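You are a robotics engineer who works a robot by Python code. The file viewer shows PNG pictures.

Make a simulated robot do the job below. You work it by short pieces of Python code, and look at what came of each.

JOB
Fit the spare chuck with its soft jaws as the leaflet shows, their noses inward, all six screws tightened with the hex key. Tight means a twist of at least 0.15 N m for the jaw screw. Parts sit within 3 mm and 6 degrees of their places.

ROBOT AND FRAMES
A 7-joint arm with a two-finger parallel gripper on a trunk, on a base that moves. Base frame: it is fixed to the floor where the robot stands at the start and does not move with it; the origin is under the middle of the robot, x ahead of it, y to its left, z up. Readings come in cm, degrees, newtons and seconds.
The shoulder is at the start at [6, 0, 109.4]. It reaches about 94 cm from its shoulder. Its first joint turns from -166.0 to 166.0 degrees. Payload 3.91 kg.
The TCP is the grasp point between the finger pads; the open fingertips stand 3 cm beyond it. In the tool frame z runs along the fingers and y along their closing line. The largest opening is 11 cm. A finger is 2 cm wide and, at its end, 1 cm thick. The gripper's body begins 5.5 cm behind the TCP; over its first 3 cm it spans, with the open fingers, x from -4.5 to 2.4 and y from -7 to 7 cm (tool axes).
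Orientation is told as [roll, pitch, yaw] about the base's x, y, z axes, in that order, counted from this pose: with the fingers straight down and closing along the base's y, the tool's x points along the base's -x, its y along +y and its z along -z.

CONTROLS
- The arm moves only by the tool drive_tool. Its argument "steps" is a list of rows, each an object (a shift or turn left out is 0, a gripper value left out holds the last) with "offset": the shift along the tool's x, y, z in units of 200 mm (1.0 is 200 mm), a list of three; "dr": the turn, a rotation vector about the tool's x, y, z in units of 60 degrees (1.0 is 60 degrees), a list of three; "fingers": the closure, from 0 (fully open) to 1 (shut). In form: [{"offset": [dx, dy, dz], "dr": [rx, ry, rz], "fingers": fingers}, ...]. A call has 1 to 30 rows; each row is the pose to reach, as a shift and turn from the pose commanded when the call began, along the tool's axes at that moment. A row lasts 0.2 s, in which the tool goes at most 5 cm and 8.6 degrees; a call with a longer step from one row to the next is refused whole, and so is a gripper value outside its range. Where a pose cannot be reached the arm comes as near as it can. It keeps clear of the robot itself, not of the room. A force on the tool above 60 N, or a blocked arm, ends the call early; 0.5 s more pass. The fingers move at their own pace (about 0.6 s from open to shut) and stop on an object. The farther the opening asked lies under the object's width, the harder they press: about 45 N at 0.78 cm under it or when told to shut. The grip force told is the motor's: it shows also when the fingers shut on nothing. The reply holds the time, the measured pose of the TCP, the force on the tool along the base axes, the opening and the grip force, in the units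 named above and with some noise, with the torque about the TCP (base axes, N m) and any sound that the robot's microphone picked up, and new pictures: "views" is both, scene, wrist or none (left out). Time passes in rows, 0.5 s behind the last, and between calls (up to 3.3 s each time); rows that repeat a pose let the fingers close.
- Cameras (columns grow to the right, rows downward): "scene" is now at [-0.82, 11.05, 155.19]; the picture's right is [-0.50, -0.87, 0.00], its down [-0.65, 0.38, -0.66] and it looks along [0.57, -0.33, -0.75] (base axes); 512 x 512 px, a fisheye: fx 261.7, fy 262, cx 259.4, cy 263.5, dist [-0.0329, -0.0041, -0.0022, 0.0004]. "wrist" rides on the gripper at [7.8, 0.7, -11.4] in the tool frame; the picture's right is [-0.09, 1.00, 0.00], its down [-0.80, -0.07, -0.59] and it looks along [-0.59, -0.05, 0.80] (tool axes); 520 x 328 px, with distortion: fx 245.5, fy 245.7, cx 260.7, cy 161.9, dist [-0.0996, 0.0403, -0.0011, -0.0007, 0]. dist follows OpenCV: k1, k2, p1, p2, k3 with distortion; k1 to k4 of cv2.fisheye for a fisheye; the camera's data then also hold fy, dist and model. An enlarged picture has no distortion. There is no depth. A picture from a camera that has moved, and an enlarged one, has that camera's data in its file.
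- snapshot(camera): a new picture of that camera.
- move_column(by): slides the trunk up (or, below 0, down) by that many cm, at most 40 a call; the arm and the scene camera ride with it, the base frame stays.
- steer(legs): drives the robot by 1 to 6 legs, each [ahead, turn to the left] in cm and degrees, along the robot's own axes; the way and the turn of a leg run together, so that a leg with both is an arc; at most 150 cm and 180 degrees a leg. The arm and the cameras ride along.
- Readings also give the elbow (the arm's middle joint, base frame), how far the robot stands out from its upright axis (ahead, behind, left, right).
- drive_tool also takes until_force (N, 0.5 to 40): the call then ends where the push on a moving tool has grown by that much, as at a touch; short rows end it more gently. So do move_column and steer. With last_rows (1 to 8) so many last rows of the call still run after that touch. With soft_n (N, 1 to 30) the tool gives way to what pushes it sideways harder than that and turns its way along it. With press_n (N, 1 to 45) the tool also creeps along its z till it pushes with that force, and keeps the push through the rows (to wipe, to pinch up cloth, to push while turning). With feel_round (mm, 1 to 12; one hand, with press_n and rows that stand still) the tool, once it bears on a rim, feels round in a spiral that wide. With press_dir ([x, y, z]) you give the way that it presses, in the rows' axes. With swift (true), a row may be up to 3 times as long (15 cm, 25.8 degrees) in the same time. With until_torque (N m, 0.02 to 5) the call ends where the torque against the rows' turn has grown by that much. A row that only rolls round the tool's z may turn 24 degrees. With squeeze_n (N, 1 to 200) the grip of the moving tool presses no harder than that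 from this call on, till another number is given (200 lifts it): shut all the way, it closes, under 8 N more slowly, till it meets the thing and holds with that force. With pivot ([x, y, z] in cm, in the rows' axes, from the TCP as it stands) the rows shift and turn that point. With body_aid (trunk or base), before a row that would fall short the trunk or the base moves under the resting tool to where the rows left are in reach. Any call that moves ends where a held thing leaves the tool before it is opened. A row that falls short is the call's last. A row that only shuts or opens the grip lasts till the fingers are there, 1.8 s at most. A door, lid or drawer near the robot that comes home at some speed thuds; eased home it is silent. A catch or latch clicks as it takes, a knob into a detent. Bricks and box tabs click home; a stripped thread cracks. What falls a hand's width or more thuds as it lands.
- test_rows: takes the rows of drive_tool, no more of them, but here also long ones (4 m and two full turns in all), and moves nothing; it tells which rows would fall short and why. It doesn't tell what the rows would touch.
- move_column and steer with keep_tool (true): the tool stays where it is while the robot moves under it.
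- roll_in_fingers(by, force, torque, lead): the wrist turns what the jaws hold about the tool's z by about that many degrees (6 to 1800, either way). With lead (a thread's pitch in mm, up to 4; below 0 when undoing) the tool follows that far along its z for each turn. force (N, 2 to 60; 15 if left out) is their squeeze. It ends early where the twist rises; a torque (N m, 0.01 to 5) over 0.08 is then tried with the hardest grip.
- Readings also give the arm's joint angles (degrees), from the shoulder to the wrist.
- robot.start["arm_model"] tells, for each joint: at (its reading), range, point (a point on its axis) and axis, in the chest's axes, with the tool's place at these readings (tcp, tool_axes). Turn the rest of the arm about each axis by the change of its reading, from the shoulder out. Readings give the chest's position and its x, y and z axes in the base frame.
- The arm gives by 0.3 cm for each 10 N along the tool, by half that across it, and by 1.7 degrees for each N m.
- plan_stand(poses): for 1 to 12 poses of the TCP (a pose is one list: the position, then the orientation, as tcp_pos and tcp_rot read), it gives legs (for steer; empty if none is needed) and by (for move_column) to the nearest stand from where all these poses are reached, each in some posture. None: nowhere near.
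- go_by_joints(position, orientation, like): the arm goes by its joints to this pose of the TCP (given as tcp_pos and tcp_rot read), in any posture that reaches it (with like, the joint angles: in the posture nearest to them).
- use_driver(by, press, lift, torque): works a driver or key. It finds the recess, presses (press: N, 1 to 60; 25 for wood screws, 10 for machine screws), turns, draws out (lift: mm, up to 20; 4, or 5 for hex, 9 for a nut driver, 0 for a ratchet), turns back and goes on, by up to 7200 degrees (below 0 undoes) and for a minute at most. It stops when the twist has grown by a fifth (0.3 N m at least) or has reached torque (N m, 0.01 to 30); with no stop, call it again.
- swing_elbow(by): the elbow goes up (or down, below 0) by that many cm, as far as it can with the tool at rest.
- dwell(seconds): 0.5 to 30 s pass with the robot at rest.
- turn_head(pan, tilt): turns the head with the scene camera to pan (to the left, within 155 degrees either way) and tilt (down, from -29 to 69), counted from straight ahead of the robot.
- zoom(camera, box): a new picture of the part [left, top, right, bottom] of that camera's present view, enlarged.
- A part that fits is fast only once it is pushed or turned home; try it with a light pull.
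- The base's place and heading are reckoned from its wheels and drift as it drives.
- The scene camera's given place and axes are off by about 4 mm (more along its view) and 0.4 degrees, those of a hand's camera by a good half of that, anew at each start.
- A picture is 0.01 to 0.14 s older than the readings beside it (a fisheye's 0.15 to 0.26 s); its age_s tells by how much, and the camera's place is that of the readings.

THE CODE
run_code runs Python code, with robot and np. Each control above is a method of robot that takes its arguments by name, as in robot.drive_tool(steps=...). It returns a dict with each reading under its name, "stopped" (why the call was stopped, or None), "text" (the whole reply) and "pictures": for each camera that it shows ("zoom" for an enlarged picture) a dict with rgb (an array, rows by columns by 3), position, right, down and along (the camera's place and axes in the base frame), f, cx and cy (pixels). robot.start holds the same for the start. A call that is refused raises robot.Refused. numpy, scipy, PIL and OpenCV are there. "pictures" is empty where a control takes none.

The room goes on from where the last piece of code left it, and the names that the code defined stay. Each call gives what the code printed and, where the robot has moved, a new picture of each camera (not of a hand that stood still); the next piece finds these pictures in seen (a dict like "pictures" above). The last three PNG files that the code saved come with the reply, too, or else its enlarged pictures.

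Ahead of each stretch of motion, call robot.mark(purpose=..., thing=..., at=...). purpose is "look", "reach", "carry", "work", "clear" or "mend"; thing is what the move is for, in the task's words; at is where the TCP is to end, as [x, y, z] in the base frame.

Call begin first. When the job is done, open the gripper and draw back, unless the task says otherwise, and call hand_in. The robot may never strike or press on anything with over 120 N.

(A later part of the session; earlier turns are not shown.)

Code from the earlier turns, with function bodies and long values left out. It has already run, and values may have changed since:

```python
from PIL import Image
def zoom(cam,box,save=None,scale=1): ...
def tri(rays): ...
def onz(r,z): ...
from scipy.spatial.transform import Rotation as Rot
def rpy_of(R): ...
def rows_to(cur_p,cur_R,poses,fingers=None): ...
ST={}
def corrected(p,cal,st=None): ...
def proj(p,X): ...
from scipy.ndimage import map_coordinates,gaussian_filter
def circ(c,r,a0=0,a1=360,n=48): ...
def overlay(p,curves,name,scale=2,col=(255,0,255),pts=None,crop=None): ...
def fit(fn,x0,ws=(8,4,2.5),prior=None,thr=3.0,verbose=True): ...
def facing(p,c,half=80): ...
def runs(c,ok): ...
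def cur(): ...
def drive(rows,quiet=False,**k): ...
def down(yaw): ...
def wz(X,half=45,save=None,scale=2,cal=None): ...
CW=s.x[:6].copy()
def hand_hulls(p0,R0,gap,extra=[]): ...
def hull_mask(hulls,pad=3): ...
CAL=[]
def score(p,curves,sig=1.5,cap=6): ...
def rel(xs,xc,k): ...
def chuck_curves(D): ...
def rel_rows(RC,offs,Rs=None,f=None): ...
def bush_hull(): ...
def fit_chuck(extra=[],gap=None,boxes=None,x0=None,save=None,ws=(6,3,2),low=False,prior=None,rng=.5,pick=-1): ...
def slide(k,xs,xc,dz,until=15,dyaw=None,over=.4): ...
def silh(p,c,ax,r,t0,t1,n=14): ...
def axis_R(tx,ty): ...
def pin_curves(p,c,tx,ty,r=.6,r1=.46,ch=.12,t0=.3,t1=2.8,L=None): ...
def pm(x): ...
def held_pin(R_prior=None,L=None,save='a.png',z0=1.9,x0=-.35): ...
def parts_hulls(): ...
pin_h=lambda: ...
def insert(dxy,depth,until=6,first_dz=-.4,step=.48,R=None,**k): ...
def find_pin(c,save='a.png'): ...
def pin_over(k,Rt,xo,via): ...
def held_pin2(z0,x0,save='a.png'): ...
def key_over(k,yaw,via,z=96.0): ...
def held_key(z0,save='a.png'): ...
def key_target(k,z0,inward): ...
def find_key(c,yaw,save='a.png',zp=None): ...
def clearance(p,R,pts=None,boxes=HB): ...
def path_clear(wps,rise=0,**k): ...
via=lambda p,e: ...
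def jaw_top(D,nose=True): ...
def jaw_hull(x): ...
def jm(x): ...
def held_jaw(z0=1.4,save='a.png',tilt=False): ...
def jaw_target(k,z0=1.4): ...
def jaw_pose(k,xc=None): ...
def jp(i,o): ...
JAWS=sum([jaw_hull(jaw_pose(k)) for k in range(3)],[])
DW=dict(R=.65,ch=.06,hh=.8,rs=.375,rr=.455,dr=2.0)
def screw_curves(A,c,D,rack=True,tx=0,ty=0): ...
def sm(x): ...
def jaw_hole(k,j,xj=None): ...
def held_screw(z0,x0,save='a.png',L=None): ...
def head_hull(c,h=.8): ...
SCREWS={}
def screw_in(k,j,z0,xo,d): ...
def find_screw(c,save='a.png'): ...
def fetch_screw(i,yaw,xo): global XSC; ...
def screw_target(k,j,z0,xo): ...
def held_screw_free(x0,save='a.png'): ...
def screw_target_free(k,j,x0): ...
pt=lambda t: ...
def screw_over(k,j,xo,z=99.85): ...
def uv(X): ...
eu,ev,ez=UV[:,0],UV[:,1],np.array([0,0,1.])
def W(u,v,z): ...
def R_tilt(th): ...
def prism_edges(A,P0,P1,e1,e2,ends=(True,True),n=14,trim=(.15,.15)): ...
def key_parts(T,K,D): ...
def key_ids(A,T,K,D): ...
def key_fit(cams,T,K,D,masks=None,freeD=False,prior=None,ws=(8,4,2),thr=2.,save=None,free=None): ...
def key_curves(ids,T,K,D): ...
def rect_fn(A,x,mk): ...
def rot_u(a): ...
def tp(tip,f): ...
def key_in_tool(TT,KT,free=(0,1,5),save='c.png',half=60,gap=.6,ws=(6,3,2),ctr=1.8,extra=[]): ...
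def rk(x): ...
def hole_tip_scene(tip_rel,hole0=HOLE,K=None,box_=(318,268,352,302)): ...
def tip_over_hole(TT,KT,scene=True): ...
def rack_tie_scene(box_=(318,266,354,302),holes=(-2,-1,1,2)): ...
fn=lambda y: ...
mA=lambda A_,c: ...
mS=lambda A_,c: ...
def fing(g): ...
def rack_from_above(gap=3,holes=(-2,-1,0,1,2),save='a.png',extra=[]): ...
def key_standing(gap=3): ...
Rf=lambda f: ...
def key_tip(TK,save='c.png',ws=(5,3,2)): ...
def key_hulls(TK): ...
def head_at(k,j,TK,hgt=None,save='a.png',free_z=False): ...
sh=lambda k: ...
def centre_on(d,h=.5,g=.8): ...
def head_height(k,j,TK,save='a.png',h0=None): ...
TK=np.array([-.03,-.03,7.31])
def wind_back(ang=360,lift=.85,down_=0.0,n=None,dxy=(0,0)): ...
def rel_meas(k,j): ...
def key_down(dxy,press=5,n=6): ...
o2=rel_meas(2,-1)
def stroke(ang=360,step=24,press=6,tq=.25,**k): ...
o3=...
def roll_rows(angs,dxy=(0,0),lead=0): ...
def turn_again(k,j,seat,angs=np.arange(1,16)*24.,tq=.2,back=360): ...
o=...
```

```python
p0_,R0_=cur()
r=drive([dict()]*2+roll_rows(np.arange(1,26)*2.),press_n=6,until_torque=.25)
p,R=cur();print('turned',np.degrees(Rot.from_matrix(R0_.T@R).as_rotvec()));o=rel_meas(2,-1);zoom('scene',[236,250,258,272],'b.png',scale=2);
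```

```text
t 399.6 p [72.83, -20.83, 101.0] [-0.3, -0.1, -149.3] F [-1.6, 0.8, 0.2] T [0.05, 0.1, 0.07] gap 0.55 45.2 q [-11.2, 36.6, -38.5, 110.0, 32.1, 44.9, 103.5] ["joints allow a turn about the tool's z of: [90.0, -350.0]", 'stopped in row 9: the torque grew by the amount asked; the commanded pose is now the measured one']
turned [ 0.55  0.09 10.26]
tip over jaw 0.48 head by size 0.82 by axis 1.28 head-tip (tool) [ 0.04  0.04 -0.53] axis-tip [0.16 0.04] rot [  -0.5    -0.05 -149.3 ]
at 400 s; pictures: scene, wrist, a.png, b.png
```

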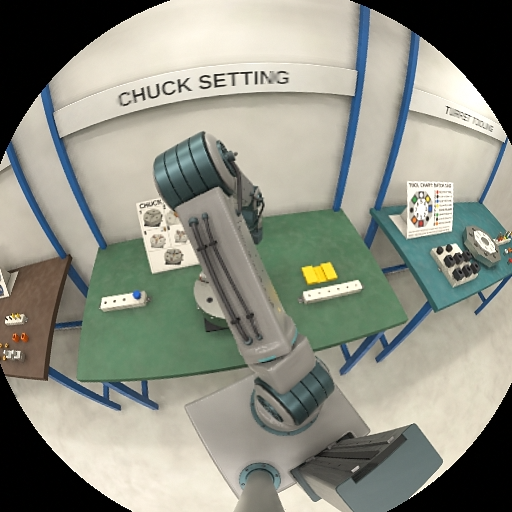

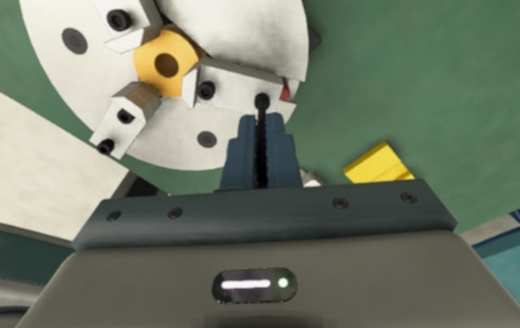

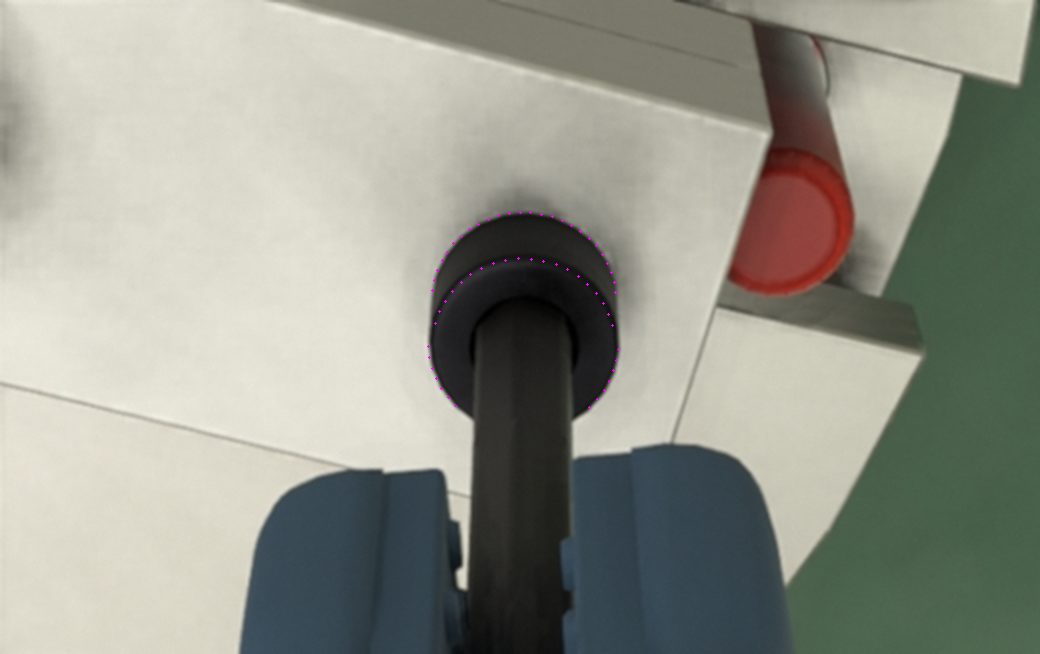

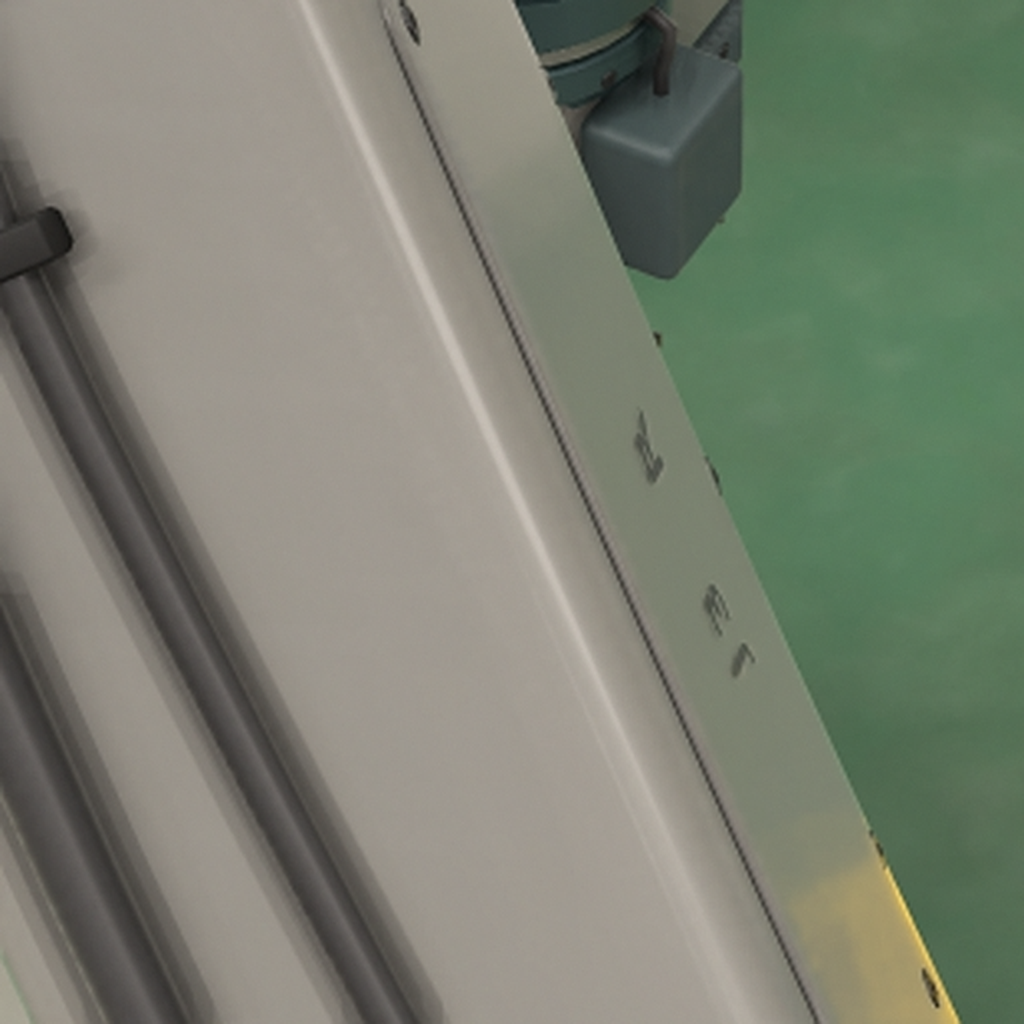

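```python
SCREWS[(2,-1)]=0.85;TIGHT=[(2,-1)]
def rectify(k,j,hgt=None,half=.8,n=200,xc=None):
    c=jaw_hole(k,j,jaw_pose(k,xc) if xc is not None else None)+[0,0,SCREWS[(k,j)] if hgt is None else hgt]
    zs=[wz(c,44) for _ in range(3)];A=corrected(zs[0],CW);G=np.mean([q['rgb'].astype(float) for q in zs],0)
    def cs(x):
        a0,a1=facing(A,x,75);return screw_curves(A,x,DW,False)+[circ(np.array(x)-[0,0,.03],.62,a0,a1,20)]
    best=max((score(A,cs(c+[a,b,0]),2),a,b) for a in np.arange(-.4,.41,.04) for b in np.arange(-.4,.41,.04));c0=c+[best[1],best[2],0]
    y=fit(lambda y:[(A,cs(np.r_[y,c[2]]))],c0[:2],ws=(4,2),thr=.8,verbose=False);c=np.r_[y,c[2]]
    g=np.linspace(-half,half,n);X,Y=np.meshgrid(g,-g);P=c+np.stack([X,Y,0*X],-1).reshape(-1,3);q=proj(A,P)
    im=map_coordinates(G.mean(2),[q[:,1],q[:,0]],order=1).reshape(n,n)
    return im,c
def show_heads(lst,name='a.png'):
    ims=[]
    for kj in lst:
        im,c=rectify(*kj);lo,hi=np.percentile(im[70:130,70:130],2),np.percentile(im[45:155,45:155],90)+3
        ims.append(np.clip((im-lo)/(hi-lo),0,1)**.7*255)
    Image.fromarray(np.hstack(ims).astype('uint8')).resize((400*len(ims),400),Image.BICUBIC).save(name)
show_heads([(2,1),(0,1),(0,-1)])
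```

```text
at 400 s; pictures: a.png
```

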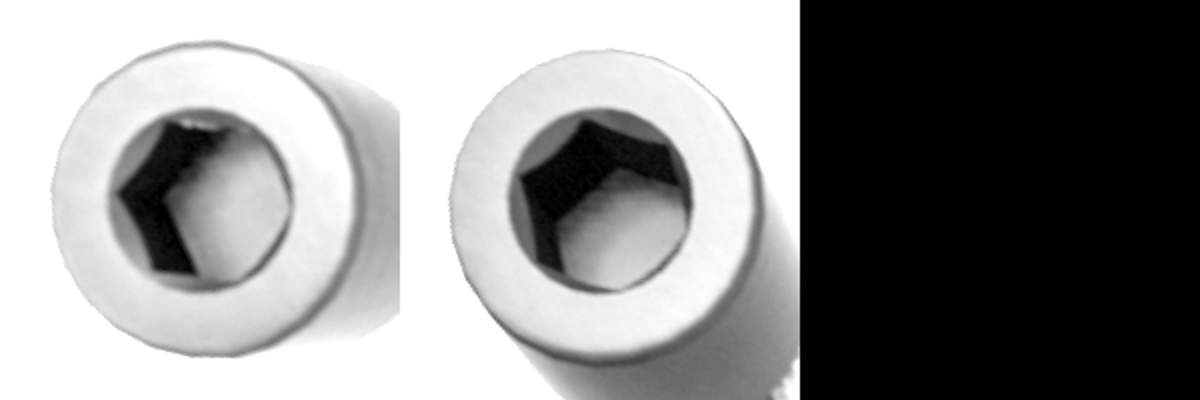

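```python
def unwrapped_yaw(R=None):
    "yaw of the hand, unwrapped by the last wrist joint"
    y=rpy_of(cur()[1] if R is None else R)[2];q7=ST['joint angles'][6];g=-18-1.2*(q7-12)
    return y+360*np.round((g-y)/360)
def to_screw(k,j,yaw0,frm,hover=.4,over=0.):
    p,R=cur();y=unwrapped_yaw(R);tip=p+R@TK
    o=rel_meas(*frm);ax_from=tip+R@o['dax'];ax_from[:2]=tip[:2];ax_from[2]=tip[2]-o['tip_h']
    e=jaw_hole(k,j)-jaw_hole(*frm)+ax_from+[0,0,1.33+hover]
    zt=max(e[2],ax_from[2]+1.75+over);n=max(int(np.ceil(abs(yaw0-y)/23.5)),int(np.linalg.norm(e-tip)/2)+3)
    P=[(tip+[0,0,.7],R),(np.r_[tip[:2],zt],down(y))];s=np.arange(1,n+1)/n;w=s*s*(3-2*s)
    for i in range(n):
        X=tip+(e-tip)*w[i];X[2]=zt+(e[2]-zt)*np.clip((s[i]-.75)*4,0,1);P.append((X,down(y+(yaw0-y)*s[i])))
    poses=[(X-Rr@np.array([0,0,TK[2]])-R@np.r_[TK[:2],0],Rr) for X,Rr in P];rows=rows_to(p,R,poses)
    t=robot.test_rows(steps=rows)['text']
    if 'every row is in reach' not in t: print('NOT MOVED',t);return None
    robot.mark(purpose='work',thing='jaw screw',at=(poses[-1][0]-[0,0,1.3]).round(1).tolist())
    r=drive(rows);SCREWS[(k,j)]=1.33;return rel_meas(k,j)
print(unwrapped_yaw(),ST['joint angles'])
try: o=to_screw(2,1,177,(2,-1))
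except robot.Refused as e: print('refused',e)
zoom('scene',[226,250,258,282],'b.png',scale=2);
```

```text
-149.29559065409032 [-11.2  36.6 -38.5 110.   32.1  44.9 103.5]
tip over jaw 0.48 head by size 0.81 by axis 1.28 head-tip (tool) [-0.02  0.04 -0.37] axis-tip [0.16 0.04] rot [  -0.5    -0.05 -149.3 ]
NOT MOVED would fall short: row 10, 11, 12, 13 (row 10: joint 7 at its end (1 is at the shoulder); short by 0.1 cm and 74.0 degrees; another posture of the arm reaches the last pose; with body_aid the robot looks for a place from which the rows are in reach)
at 400 s; pictures: scene, wrist, a.png, b.png
```

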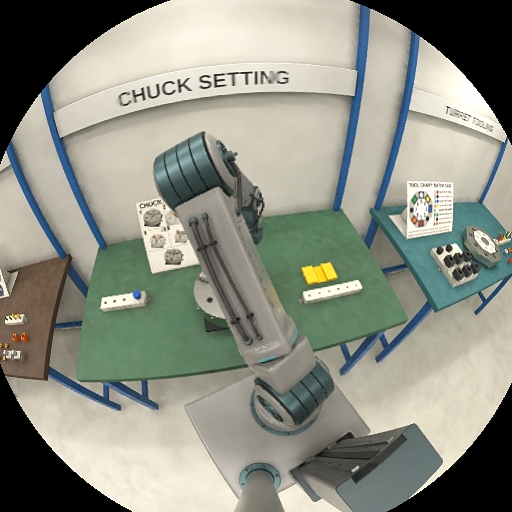

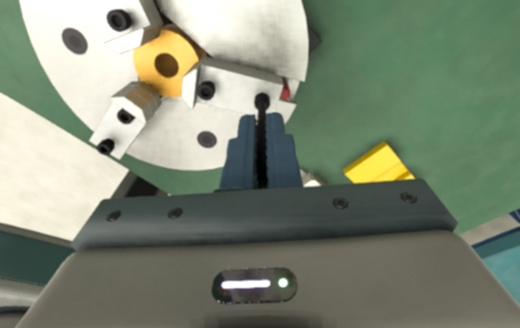

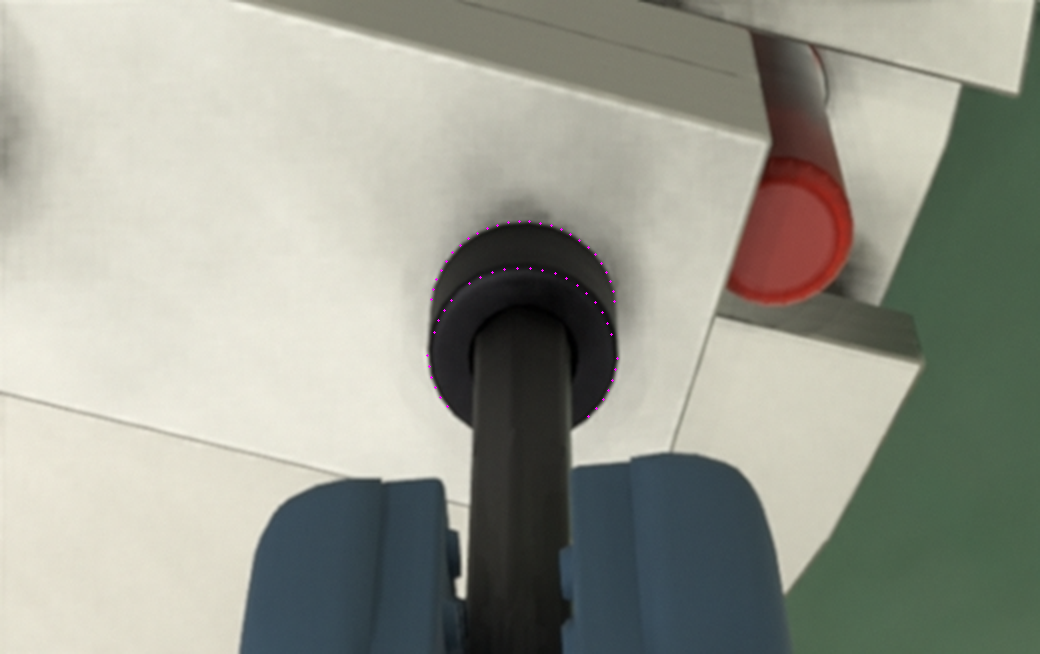

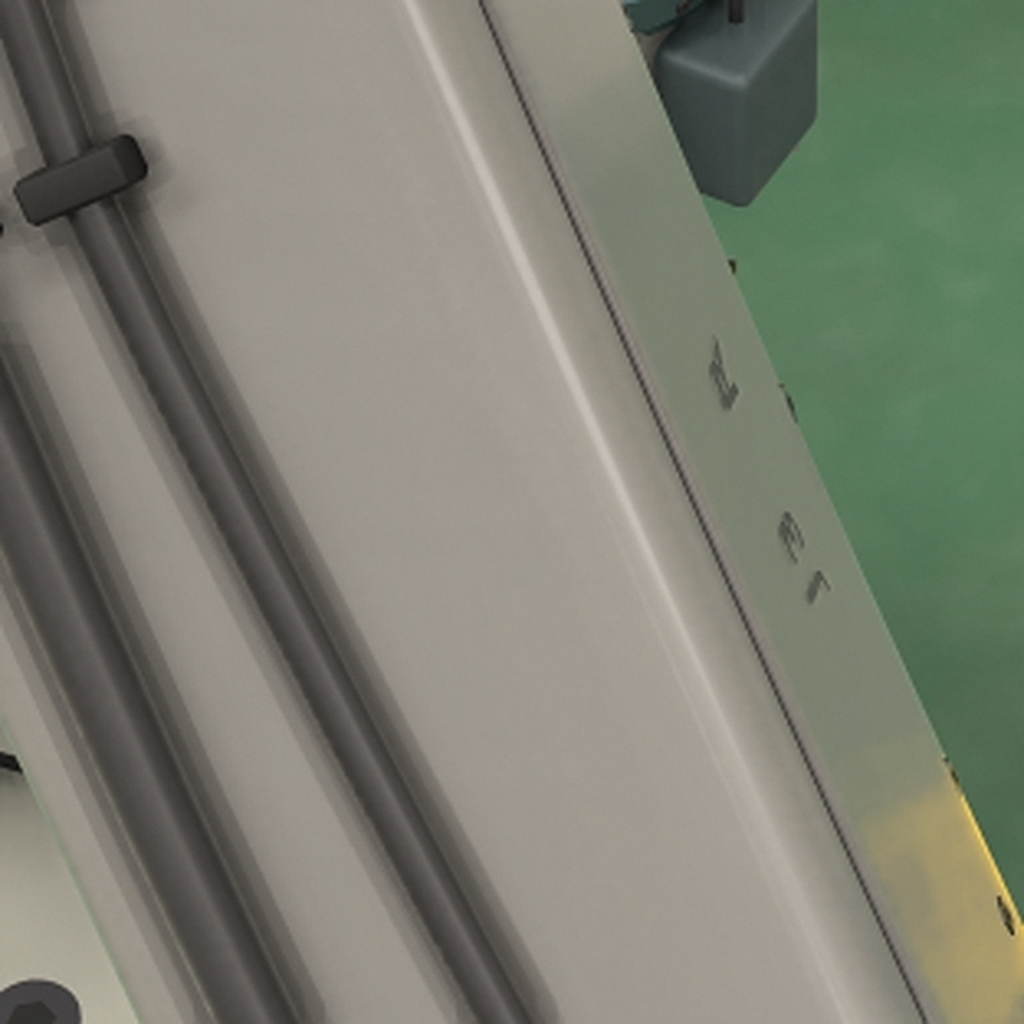

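```python
def to_screw(k,j,yaw0,frm,hover=.4,over=0.,via=None):
    p,R=cur();y=unwrapped_yaw(R);tip=p+R@TK
    o=rel_meas(*frm);ax_from=tip.copy();ax_from[2]=tip[2]-o['tip_h']
    e=jaw_hole(k,j)-jaw_hole(*frm)+ax_from+[0,0,1.33+hover]
    zt=max(e[2],ax_from[2]+1.75+over);n=max(int(np.ceil(abs(yaw0-y)/23.5)),int(np.linalg.norm(e-tip)/2)+3)
    P=[(tip+[0,0,.7],0),(np.r_[tip[:2],zt],0)];s=np.arange(1,n+1)/n;w=s*s*(3-2*s)
    for i in range(n):
        X=tip+(e-tip)*w[i];X[2]=zt+(e[2]-zt)*np.clip((s[i]-.75)*4,0,1);P.append((X,(y-yaw0)*s[i]))
    rows=[dict(offset=(R.T@(X-tip)/20).tolist(),dr=[0,0,a/60]) for X,a in P]
    t=robot.test_rows(steps=rows)['text']
    if 'every row is in reach' not in t: print('NOT MOVED',t);return None
    robot.mark(purpose='work',thing='jaw screw',at=(e+[0,0,TK[2]-1.3]).round(1).tolist())
    r=drive(rows);SCREWS[(k,j)]=1.33;return rel_meas(k,j)
try: o=to_screw(2,1,177,(2,-1))
except robot.Refused as e: print('refused',e)
zoom('scene',[226,250,258,282],'b.png',scale=2);
```

```text
tip over jaw 0.48 head by size 0.82 by axis 1.28 head-tip (tool) [-0.02  0.04 -0.37] axis-tip [0.16 0.04] rot [  -0.5    -0.05 -149.3 ]
refused row 5 steps farther than a row can; nothing moved
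at 400 s; pictures: scene, wrist, a.png, b.png
```

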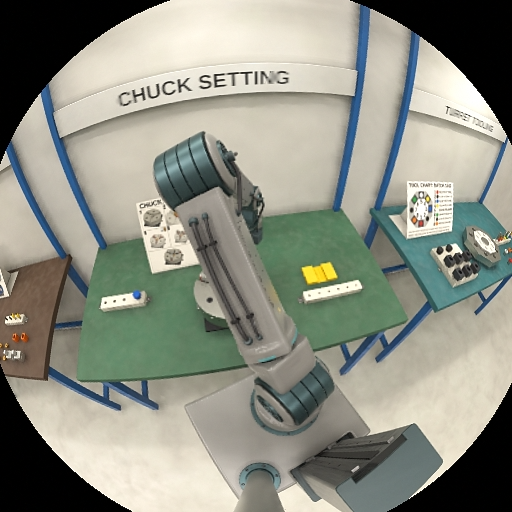

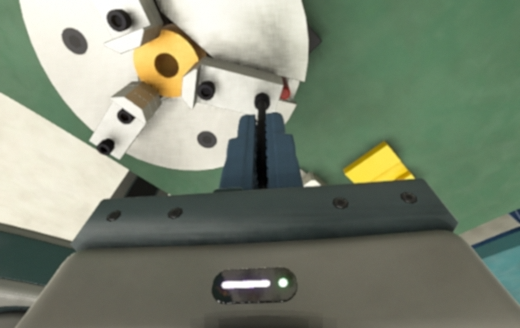

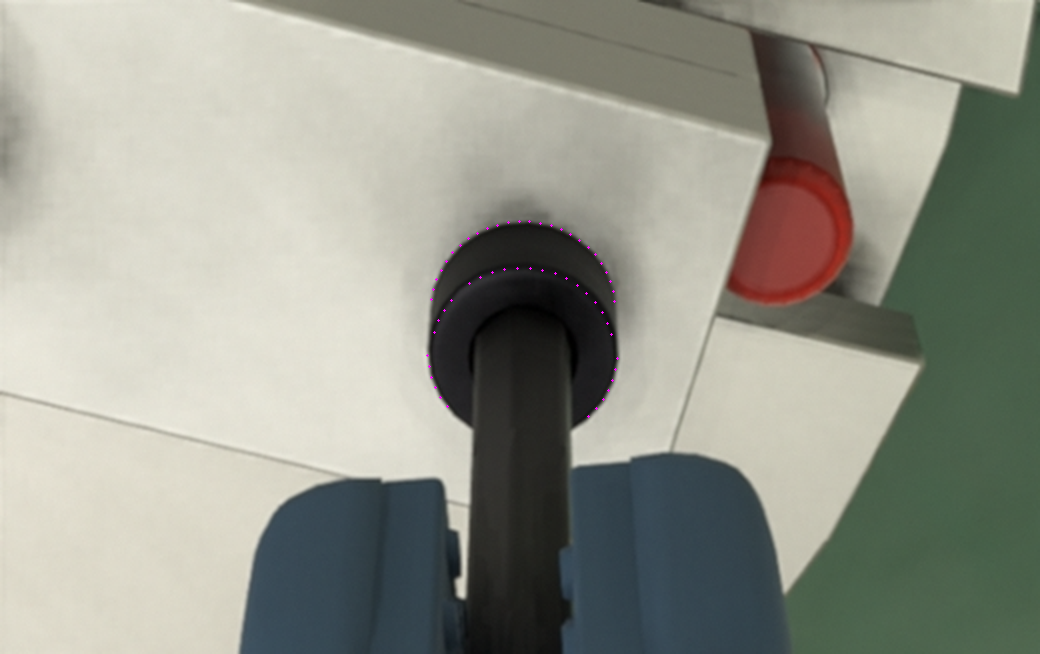

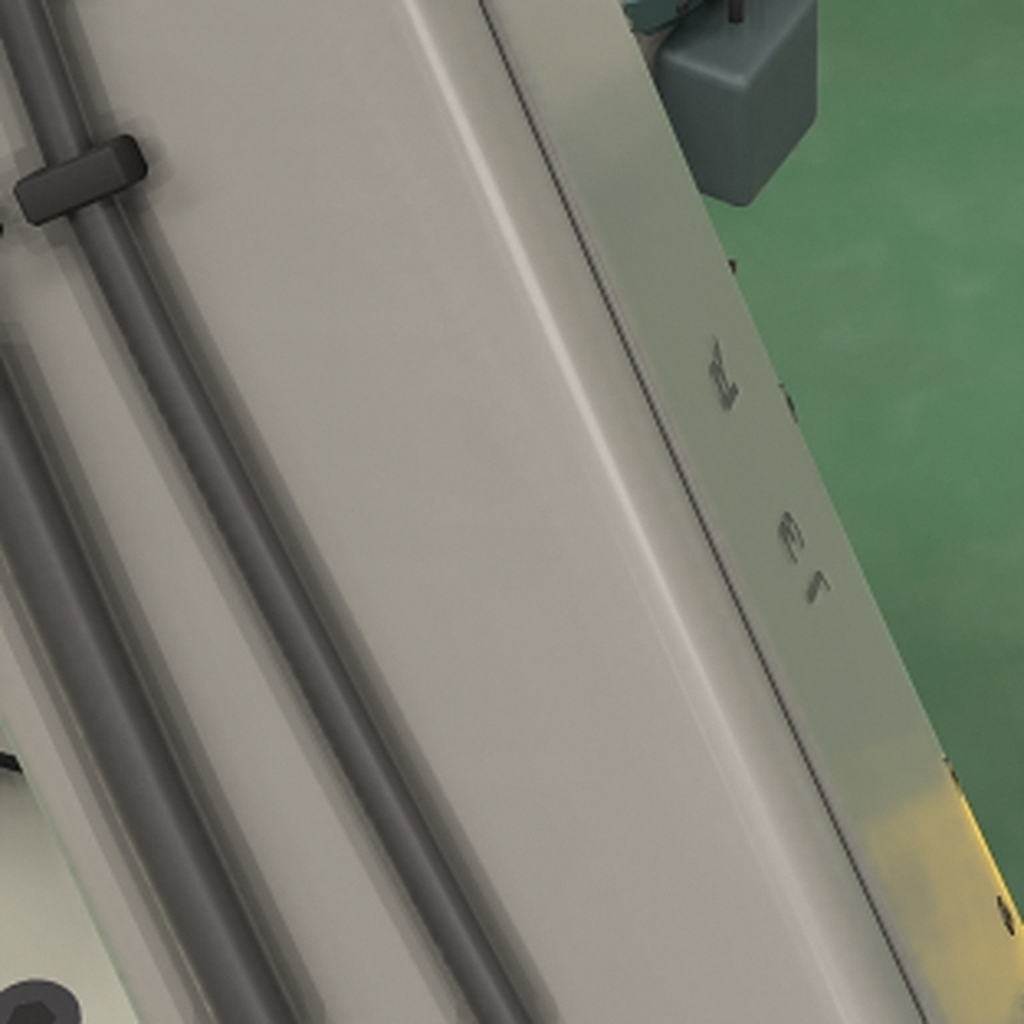

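```python
def to_screw(k,j,yaw0,frm,hover=.4,over=0.):
    p,R=cur();y=unwrapped_yaw(R);tip=p+R@TK
    o=rel_meas(*frm);ax_from=tip.copy();ax_from[2]=tip[2]-o['tip_h']
    e=jaw_hole(k,j)-jaw_hole(*frm)+ax_from+[0,0,1.33+hover]
    zt=max(e[2],ax_from[2]+1.85+over);n=max(int(np.ceil(abs(yaw0-y)/23.5))+1,int(np.linalg.norm(e-tip)/2)+3)
    P=[(tip+[0,0,.5],0),(tip+[0,0,1.1],0),(np.r_[tip[:2],zt],0)];s=np.arange(1,n+1)/n;w=s*s*(3-2*s)
    da=np.r_[.5,np.ones(n-2),.5];a=np.cumsum(da)/da.sum()
    for i in range(n):
        X=tip+(e-tip)*w[i];X[2]=zt+(e[2]-zt)*np.clip((s[i]-.75)*4,0,1);P.append((X,(y-yaw0)*a[i]))
    rows=[dict(offset=(R.T@(X-tip)/20).tolist(),dr=[0,0,a/60]) for X,a in P]
    t=robot.test_rows(steps=rows)['text']
    if 'every row is in reach' not in t: print('NOT MOVED',t);return None
    robot.mark(purpose='work',thing='jaw screw',at=(e+[0,0,TK[2]-1.3]).round(1).tolist())
    r=drive(rows,swift=True);SCREWS[(k,j)]=1.33;return rel_meas(k,j)
try: o=to_screw(2,1,177,(2,-1))
except robot.Refused as e: print('refused',e)
zoom('scene',[226,250,258,282],'b.png',scale=2);
```

```text
tip over jaw 0.48 head by size 0.82 by axis 1.28 head-tip (tool) [-0.02  0.04 -0.37] axis-tip [0.16 0.04] rot [  -0.5    -0.05 -149.3 ]
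t 403.6 p [72.15, -16.53, 102.22] [0.0, 0.1, 176.9] F [-0.3, -0.1, -0.4] T [-0.04, 0.0, 0.0] gap 0.55 44.4 q [45.8, 33.3, 40.8, 114.0, -31.1, 43.9, -163.8] ["joints allow a turn about the tool's z of: [360.0, -40.0]"]
tip over jaw 1.71 head by size 1.43 by axis 1.47 head-tip (tool) [-0.06  0.06  0.38] axis-tip [ 0.02 -0.07] rot [ -0.16  -0.09 176.94]
at 404 s; pictures: scene, wrist, a.png, b.png
```

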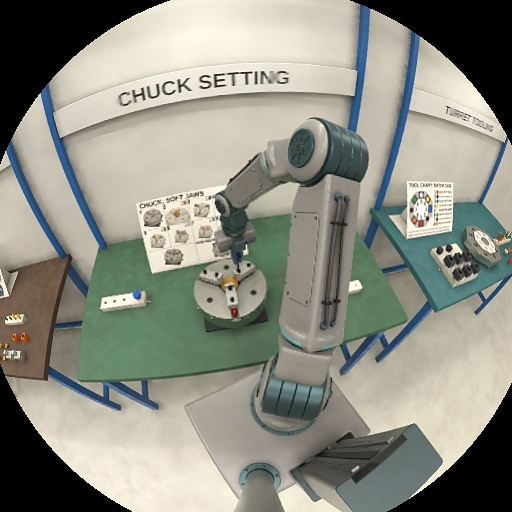

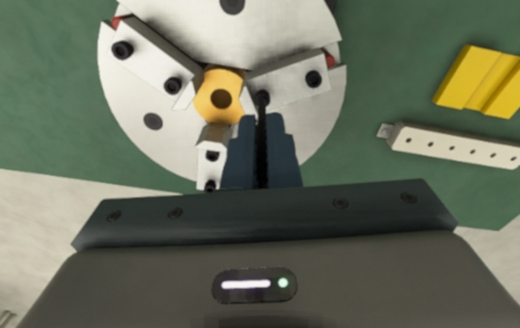

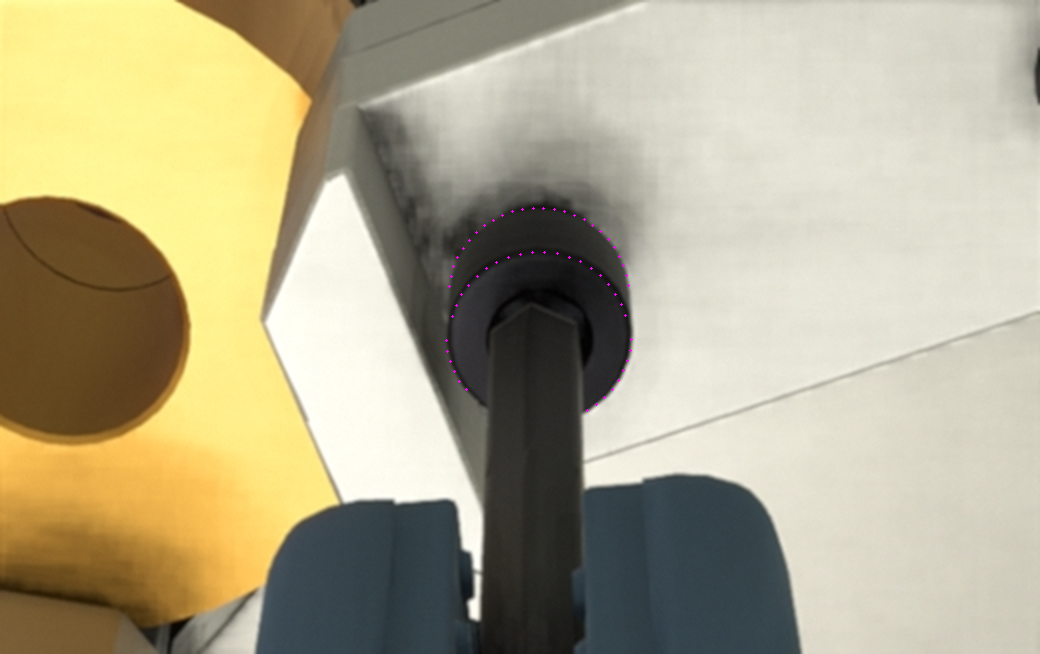

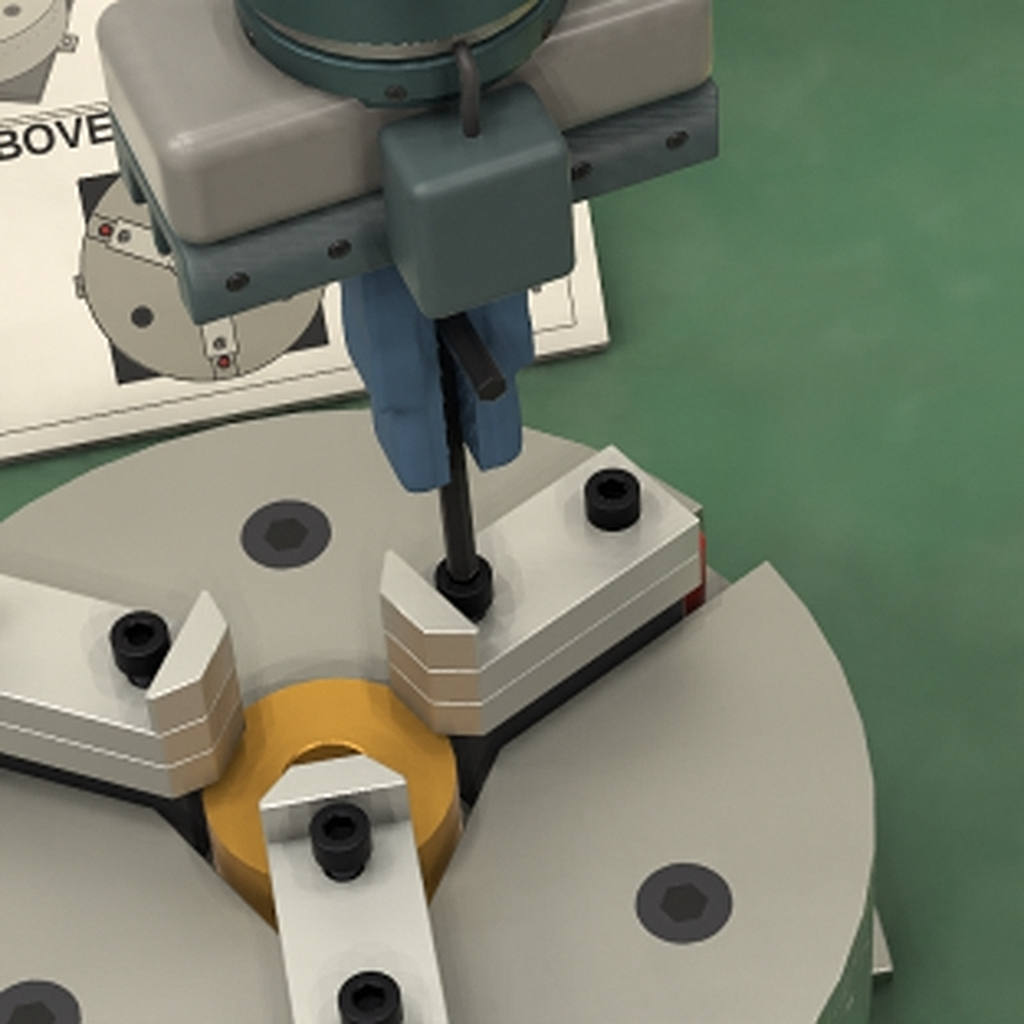

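```python
def first_turn(k,j,o,ang=360):
    d=o['d'][:2]+[.025,0];d=d*.8*(np.hypot(*d)>.025)
    r=key_down(d,press=6,n=5);o=rel_meas(k,j)
    if o['tip_h']>1.1: print('NOT IN');return o,False
    r=stroke(ang,press=8,tq=.2);o2=rel_meas(k,j);o2['stopped']=r['stopped'];SCREWS[(k,j)]=o2['tip_h']+.45;print('sank',o['tip_h']-o2['tip_h']);return o2,True
o,ok=first_turn(2,1,o)
```

```text
t 404.8 p [71.92, -16.61, 102.0] [-0.1, 0.0, 176.6] F [-0.6, 0.7, 5.6] T [-0.01, 0.05, -0.02] gap 0.55 44.5 q [45.6, 33.5, 40.5, 114.1, -31.2, 43.7, -163.4] ['mean force: [-1.29, -0.16, 5.42]', "joints allow a turn about the tool's z of: [360.0, -40.0]"]
tip over jaw 1.52 head by size 1.44 by axis 1.47 head-tip (tool) [0.06 0.05 0.19] axis-tip [ 0.13 -0.07] rot [ -0.04  -0.17 176.64]
NOT IN
at 405 s; pictures: scene, wrist, a.png
```

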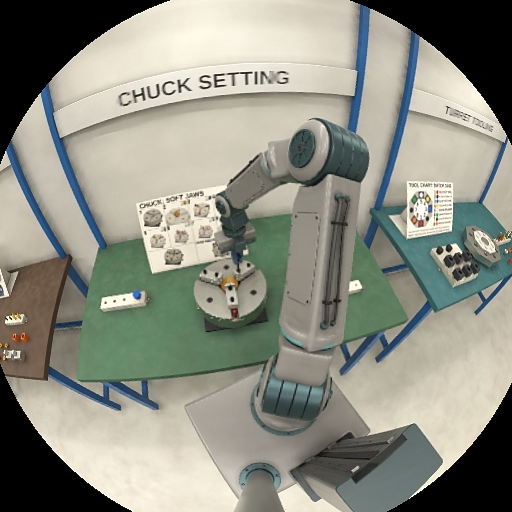

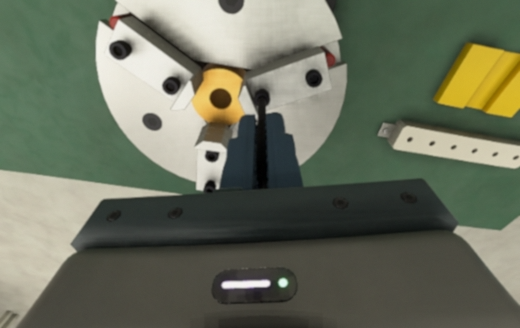

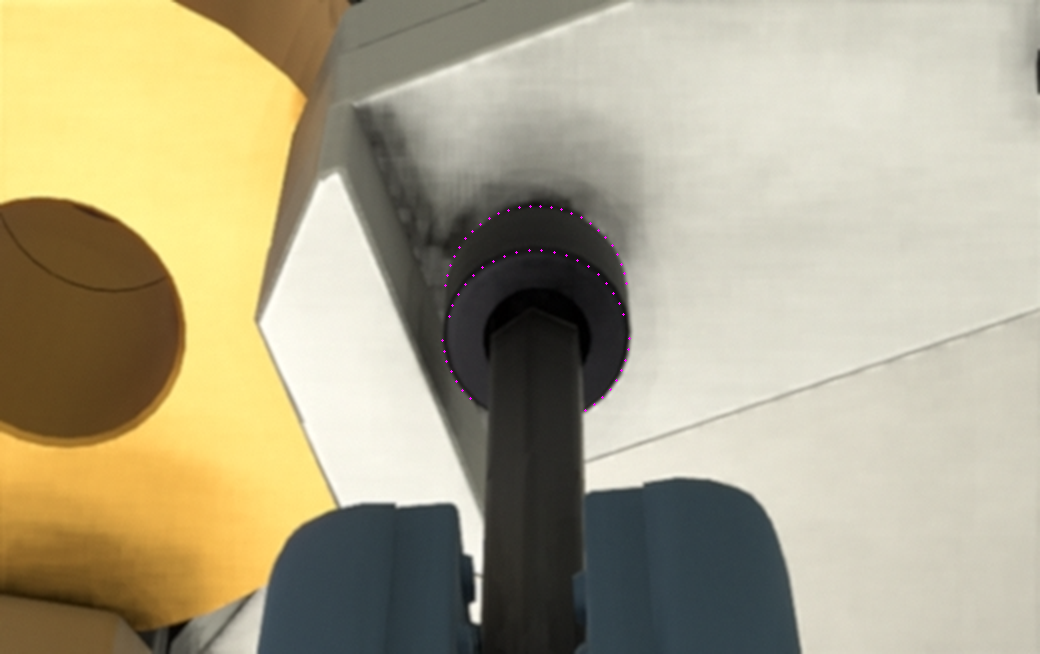

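```python
def slide_in(k,j,d,press=4):
    rows=[dict(offset=[d[0]*f/20,d[1]*f/20,0]) for f in(.3,.6,.85,1,1,1)]
    r=drive(rows,press_n=press);return rel_meas(k,j)
SCREWS[(2,1)]=1.5
o=slide_in(2,1,(.12,.05))
if o['tip_h']<1.25:
    r=stroke(360,press=8,tq=.2);o2=rel_meas(2,1);print('sank',o['tip_h']-o2['tip_h']);o=o2;SCREWS[(2,1)]=o['tip_h']+.45
```

```text
t 406.3 p [72.0, -16.51, 101.55] [-0.2, 0.0, 176.5] F [-0.5, 0.9, -0.3] T [0.03, 0.03, 0.02] gap 0.55 45.0 q [45.5, 33.9, 40.2, 114.0, -31.5, 43.4, -163.3] ['mean force: [-0.74, 0.6, 0.33]', "joints allow a turn about the tool's z of: [360.0, -30.0]"]
tip over jaw 1.18 head by size 1.72 by axis 1.47 head-tip (tool) [ 0.03  0.03 -0.32] axis-tip [ 0.03 -0.08] rot [ -0.14   0.02 176.64]
t 410.4 p [72.01, -16.53, 101.51] [-0.6, 0.2, 176.7] F [-3.5, 1.9, 6.6] T [0.11, 0.17, 0.02] gap 0.55 45.4 q [-23.3, 37.5, -47.9, 113.9, 39.4, 46.3, 135.5] ["joints allow a turn about the tool's z of: [60.0, -360.0]"]
tip over jaw 0.92 head by size 1.31 by axis 1.34 head-tip (tool) [ 0.07  0.03 -0.58] axis-tip [ 0.01 -0.09] rot [ -0.51  -0.07 176.62]
sank 0.26825207863898015
at 410 s; pictures: scene, wrist, a.png
```

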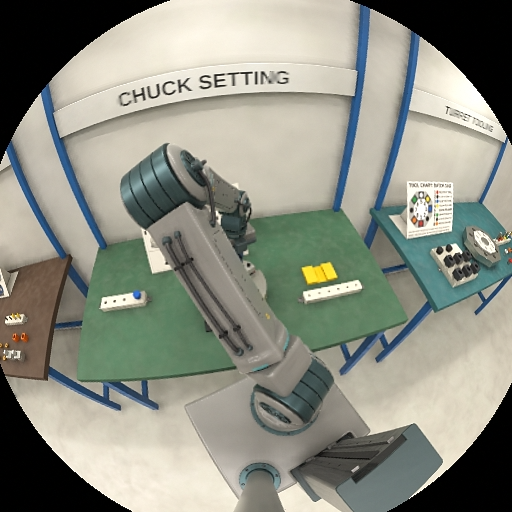

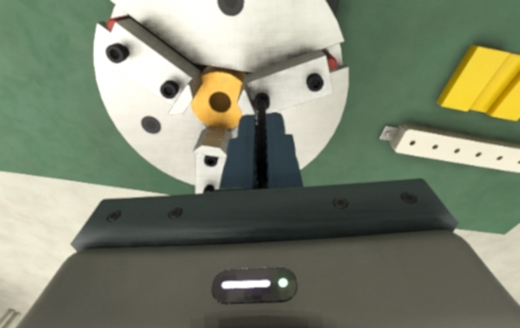

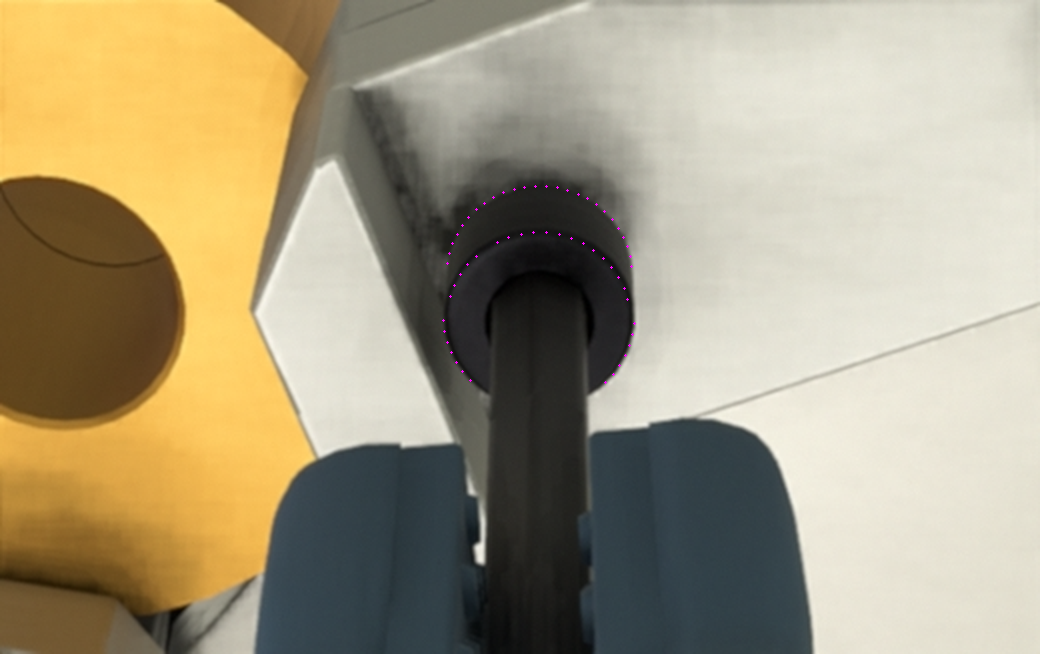

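```python
H_SEAT=0.49
def re_enter(k,j,seat,back,angs,tq):
    if wind_back(back,lift=1.0) is None: return None
    o=rel_meas(k,j);d=(o['dax']-seat['dax'])[:2] if back==360 else o['d'][:2]-[.02,.02];print('slide',d)
    d=d*.8*(np.hypot(*d)>.03)
    r=drive(roll_rows(angs,d,lead=5),press_n=6,until_torque=tq)
    o=rel_meas(k,j);o['stopped']=r['stopped'];o['yaw']=unwrapped_yaw();SCREWS[(k,j)]=o['tip_h']+.45;return o
def tighten(k,j,tq=.28):
    p0,R0=cur();r=drive([dict()]*2+roll_rows(np.arange(1,29)*2.),press_n=6,until_torque=tq)
    p,R=cur();a=np.degrees(Rot.from_matrix(R0.T@R).as_rotvec())[2];print('slow turn',round(a,1));o=rel_meas(k,j)
    if r['stopped'] and 'torque' in r['stopped']: TIGHT.append((k,j));SCREWS[(k,j)]=.93;return True
    return False
def run_down(k,j,o):
    for it in range(5):
        left=(o['tip_h']-H_SEAT)/.125*360;print('== left',round(left));h0=o['tip_h']
        if left>400: back=360;angs=np.arange(1,16)*24.
        else:
            back=int(np.clip(np.ceil((left+90)/60)*60,180,360));nf=int(max(left-70,0)//24)
            angs=np.r_[np.arange(1,nf+1)*24.,np.arange(nf*24+10,back+1,10.)][:25]
        o2=re_enter(k,j,o,back,angs,.15 if left<=400 else .2)
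        if o2 is None: return o,False
        o=o2
        if o['stopped']:
            if o['tip_h']<H_SEAT+.12: return o,True
            print('EARLY STOP');return o,False
        if abs((h0-o['tip_h'])-angs[-1]/360*.125)>.06: print('UNEXPECTED',h0-o['tip_h']);return o,False
    return o,False
o,ok=run_down(2,1,o)
if ok: print(tighten(2,1))
```

```text
== left 1229
t 414.5 p [72.17, -16.6, 101.91] [-0.1, -0.1, 176.7] F [0.3, -0.3, -0.7] T [0.01, -0.03, -0.03] gap 0.55 45.1 q [45.3, 33.5, 40.0, 113.6, -30.6, 43.9, -164.2] ["joints allow a turn about the tool's z of: [360.0, -30.0]"]
tip over jaw 1.54 head by size 1.33 by axis 1.36 head-tip (tool) [-0.08 -0.05  0.17] axis-tip [-0.07 -0.16] rot [ -0.14  -0.23 176.77]
slide [-0.09 -0.07]
t 419.7 p [71.99, -16.52, 101.37] [-0.2, 0.2, 176.9] F [0.3, -0.8, 6.4] T [0.02, 0.03, 0.02] gap 0.55 45.0 q [-23.9, 37.6, -48.3, 114.3, 39.8, 45.9, 135.1] ["joints allow a turn about the tool's z of: [60.0, -360.0]"]
tip over jaw 0.80 head by size 1.66 by axis 1.19 head-tip (tool) [ 0.09  0.03 -0.57] axis-tip [ 0.02 -0.07] rot [ -0.33   0.22 176.74]
== left 891
t 423.7 p [71.97, -16.56, 101.94] [-0.1, 0.2, 176.9] F [0.2, -0.9, -0.1] T [-0.02, 0.01, 0.02] gap 0.55 45.2 q [45.2, 33.1, 39.7, 114.2, -30.4, 43.2, -164.4] ["joints allow a turn about the tool's z of: [360.0, -40.0]"]
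tip over jaw 1.55 head by size 1.56 by axis 1.17 head-tip (tool) [0.11 0.02 0.3 ] axis-tip [ 0.08 -0.08] rot [ -0.22   0.07 176.84]
slide [ 0.06 -0.01]
t 428.8 p [72.06, -16.64, 101.19] [-0.3, 0.2, 176.3] F [0.1, 0.7, 5.1] T [0.01, 0.02, 0.02] gap 0.55 44.7 q [-24.1, 38.0, -48.7, 114.2, 40.4, 46.2, 135.0] ["joints allow a turn about the tool's z of: [60.0, -360.0]"]
tip over jaw 0.69 head by size 1.07 by axis 1.13 head-tip (tool) [ 0.07  0.03 -0.56] axis-tip [ 0.02 -0.06] rot [ -0.33   0.01 176.39]
== left 589
t 432.9 p [71.91, -16.41, 101.89] [0.1, 0.2, 176.7] F [-0.2, 0.0, -1.2] T [0.02, 0.01, 0.0] gap 0.55 45.6 q [44.8, 33.2, 39.5, 114.2, -30.6, 43.1, -163.9] ["joints allow a turn about the tool's z of: [360.0, -40.0]"]
tip over jaw 1.43 head by size 1.08 by axis 1.18 head-tip (tool) [0.02 0.12 0.28] axis-tip [0.04 0.04] rot [  0.01   0.1  176.76]
slide [0.01 0.1 ]
t 438.0 p [72.09, -16.52, 101.04] [-0.4, -0.1, 177.1] F [-2.7, 1.6, 4.3] T [0.07, 0.11, 0.06] gap 0.55 45.1 q [-23.9, 38.3, -48.6, 114.0, 40.5, 46.5, 134.2] ["joints allow a turn about the tool's z of: [60.0, -360.0]"]
tip over jaw 0.57 head by size 0.89 by axis 0.99 head-tip (tool) [ 0.08  0.02 -0.57] axis-tip [ 0.03 -0.07] rot [ -0.54  -0.21 177.13]
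== left 231
t 442.1 p [72.0, -16.58, 101.68] [-0.1, 0.3, 177.1] F [0.5, 0.3, -0.1] T [-0.03, 0.01, 0.02] gap 0.55 45.0 q [45.2, 33.3, 39.6, 114.2, -30.7, 42.9, -164.5] ["joints allow a turn about the tool's z of: [360.0, -30.0]"]
tip over jaw 1.33 head by size 0.87 by axis 0.99 head-tip (tool) [ 0.04 -0.04  0.31] axis-tip [ 0.04 -0.15] rot [ -0.2    0.11 177.05]
slide [ 0.01 -0.08]
t 444.0 p [72.03, -16.48, 101.26] [-0.2, 0.2, 163.7] F [-0.7, -0.8, -0.3] T [-0.07, 0.0, 0.01] gap 0.55 45.0 q [42.6, 32.9, 36.1, 114.4, -28.5, 41.4, -152.9] ["joints allow a turn about the tool's z of: [360.0, -50.0]", 'stopped in row 7: the torque grew by the amount asked; the commanded pose is now the measured one']
tip over jaw 0.82 head by size 0.96 by axis 1.01 head-tip (tool) [ 0.02  0.04 -0.2 ] axis-tip [ 0.02 -0.08] rot [ -0.33   0.15 163.65]
EARLY STOP
at 444 s; pictures: scene, wrist, a.png
```

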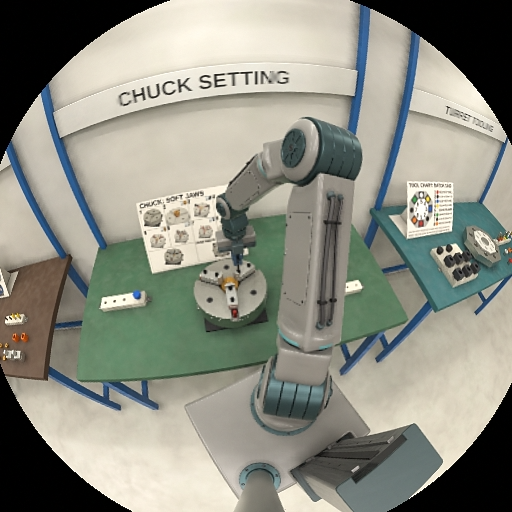

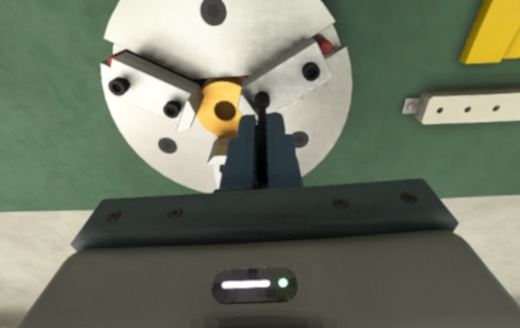

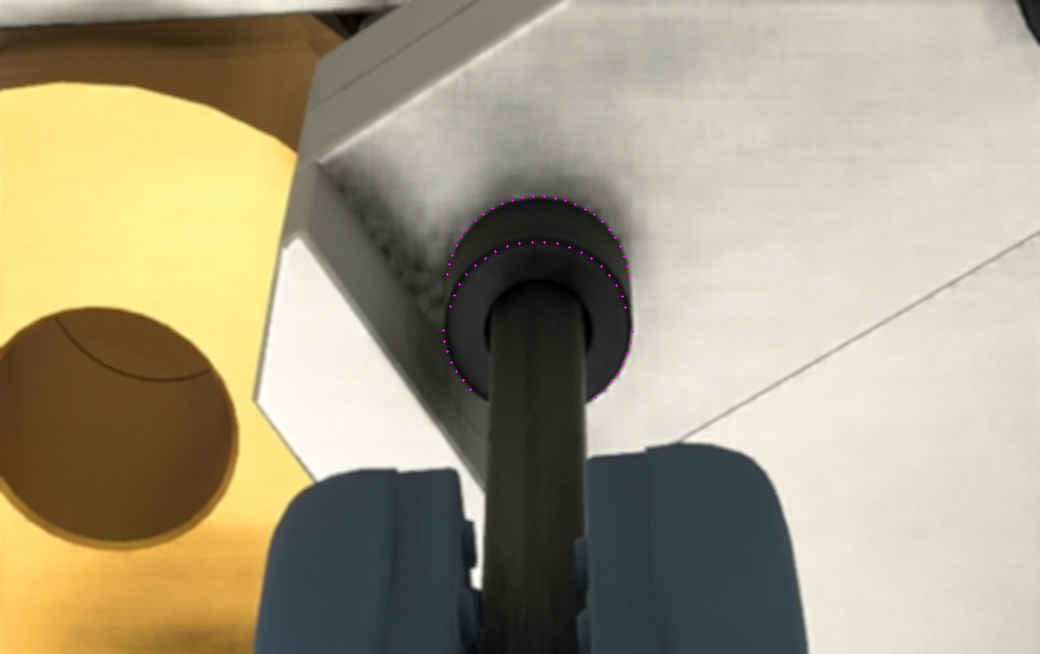

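```python
SCREWS[(2,1)]=1.02
p0_,R0_=cur();y0=unwrapped_yaw()
angs=np.cumsum(np.r_[4,8,np.full(24,12.)])
r=drive([dict()]*4+roll_rows(angs),press_n=6,until_torque=.2)
print('turned',y0-unwrapped_yaw());o=rel_meas(2,1)
```

```text
t 446.0 p [72.05, -16.6, 101.0] [-0.5, -0.3, 149.3] F [0.0, -0.4, 0.4] T [-0.01, -0.01, 0.02] gap 0.55 44.7 q [40.1, 32.5, 32.8, 114.0, -25.5, 40.9, -141.3] ["joints allow a turn about the tool's z of: [360.0, -60.0]", 'stopped in row 8: the torque grew by the amount asked; the commanded pose is now the measured one']
turned 14.305090579031173
tip over jaw 0.60 head by size 0.87 by axis 0.87 head-tip (tool) [ 0.03  0.05 -0.42] axis-tip [-0.02 -0.08] rot [ -0.61  -0.32 149.34]
at 446 s; pictures: scene, wrist, a.png
```

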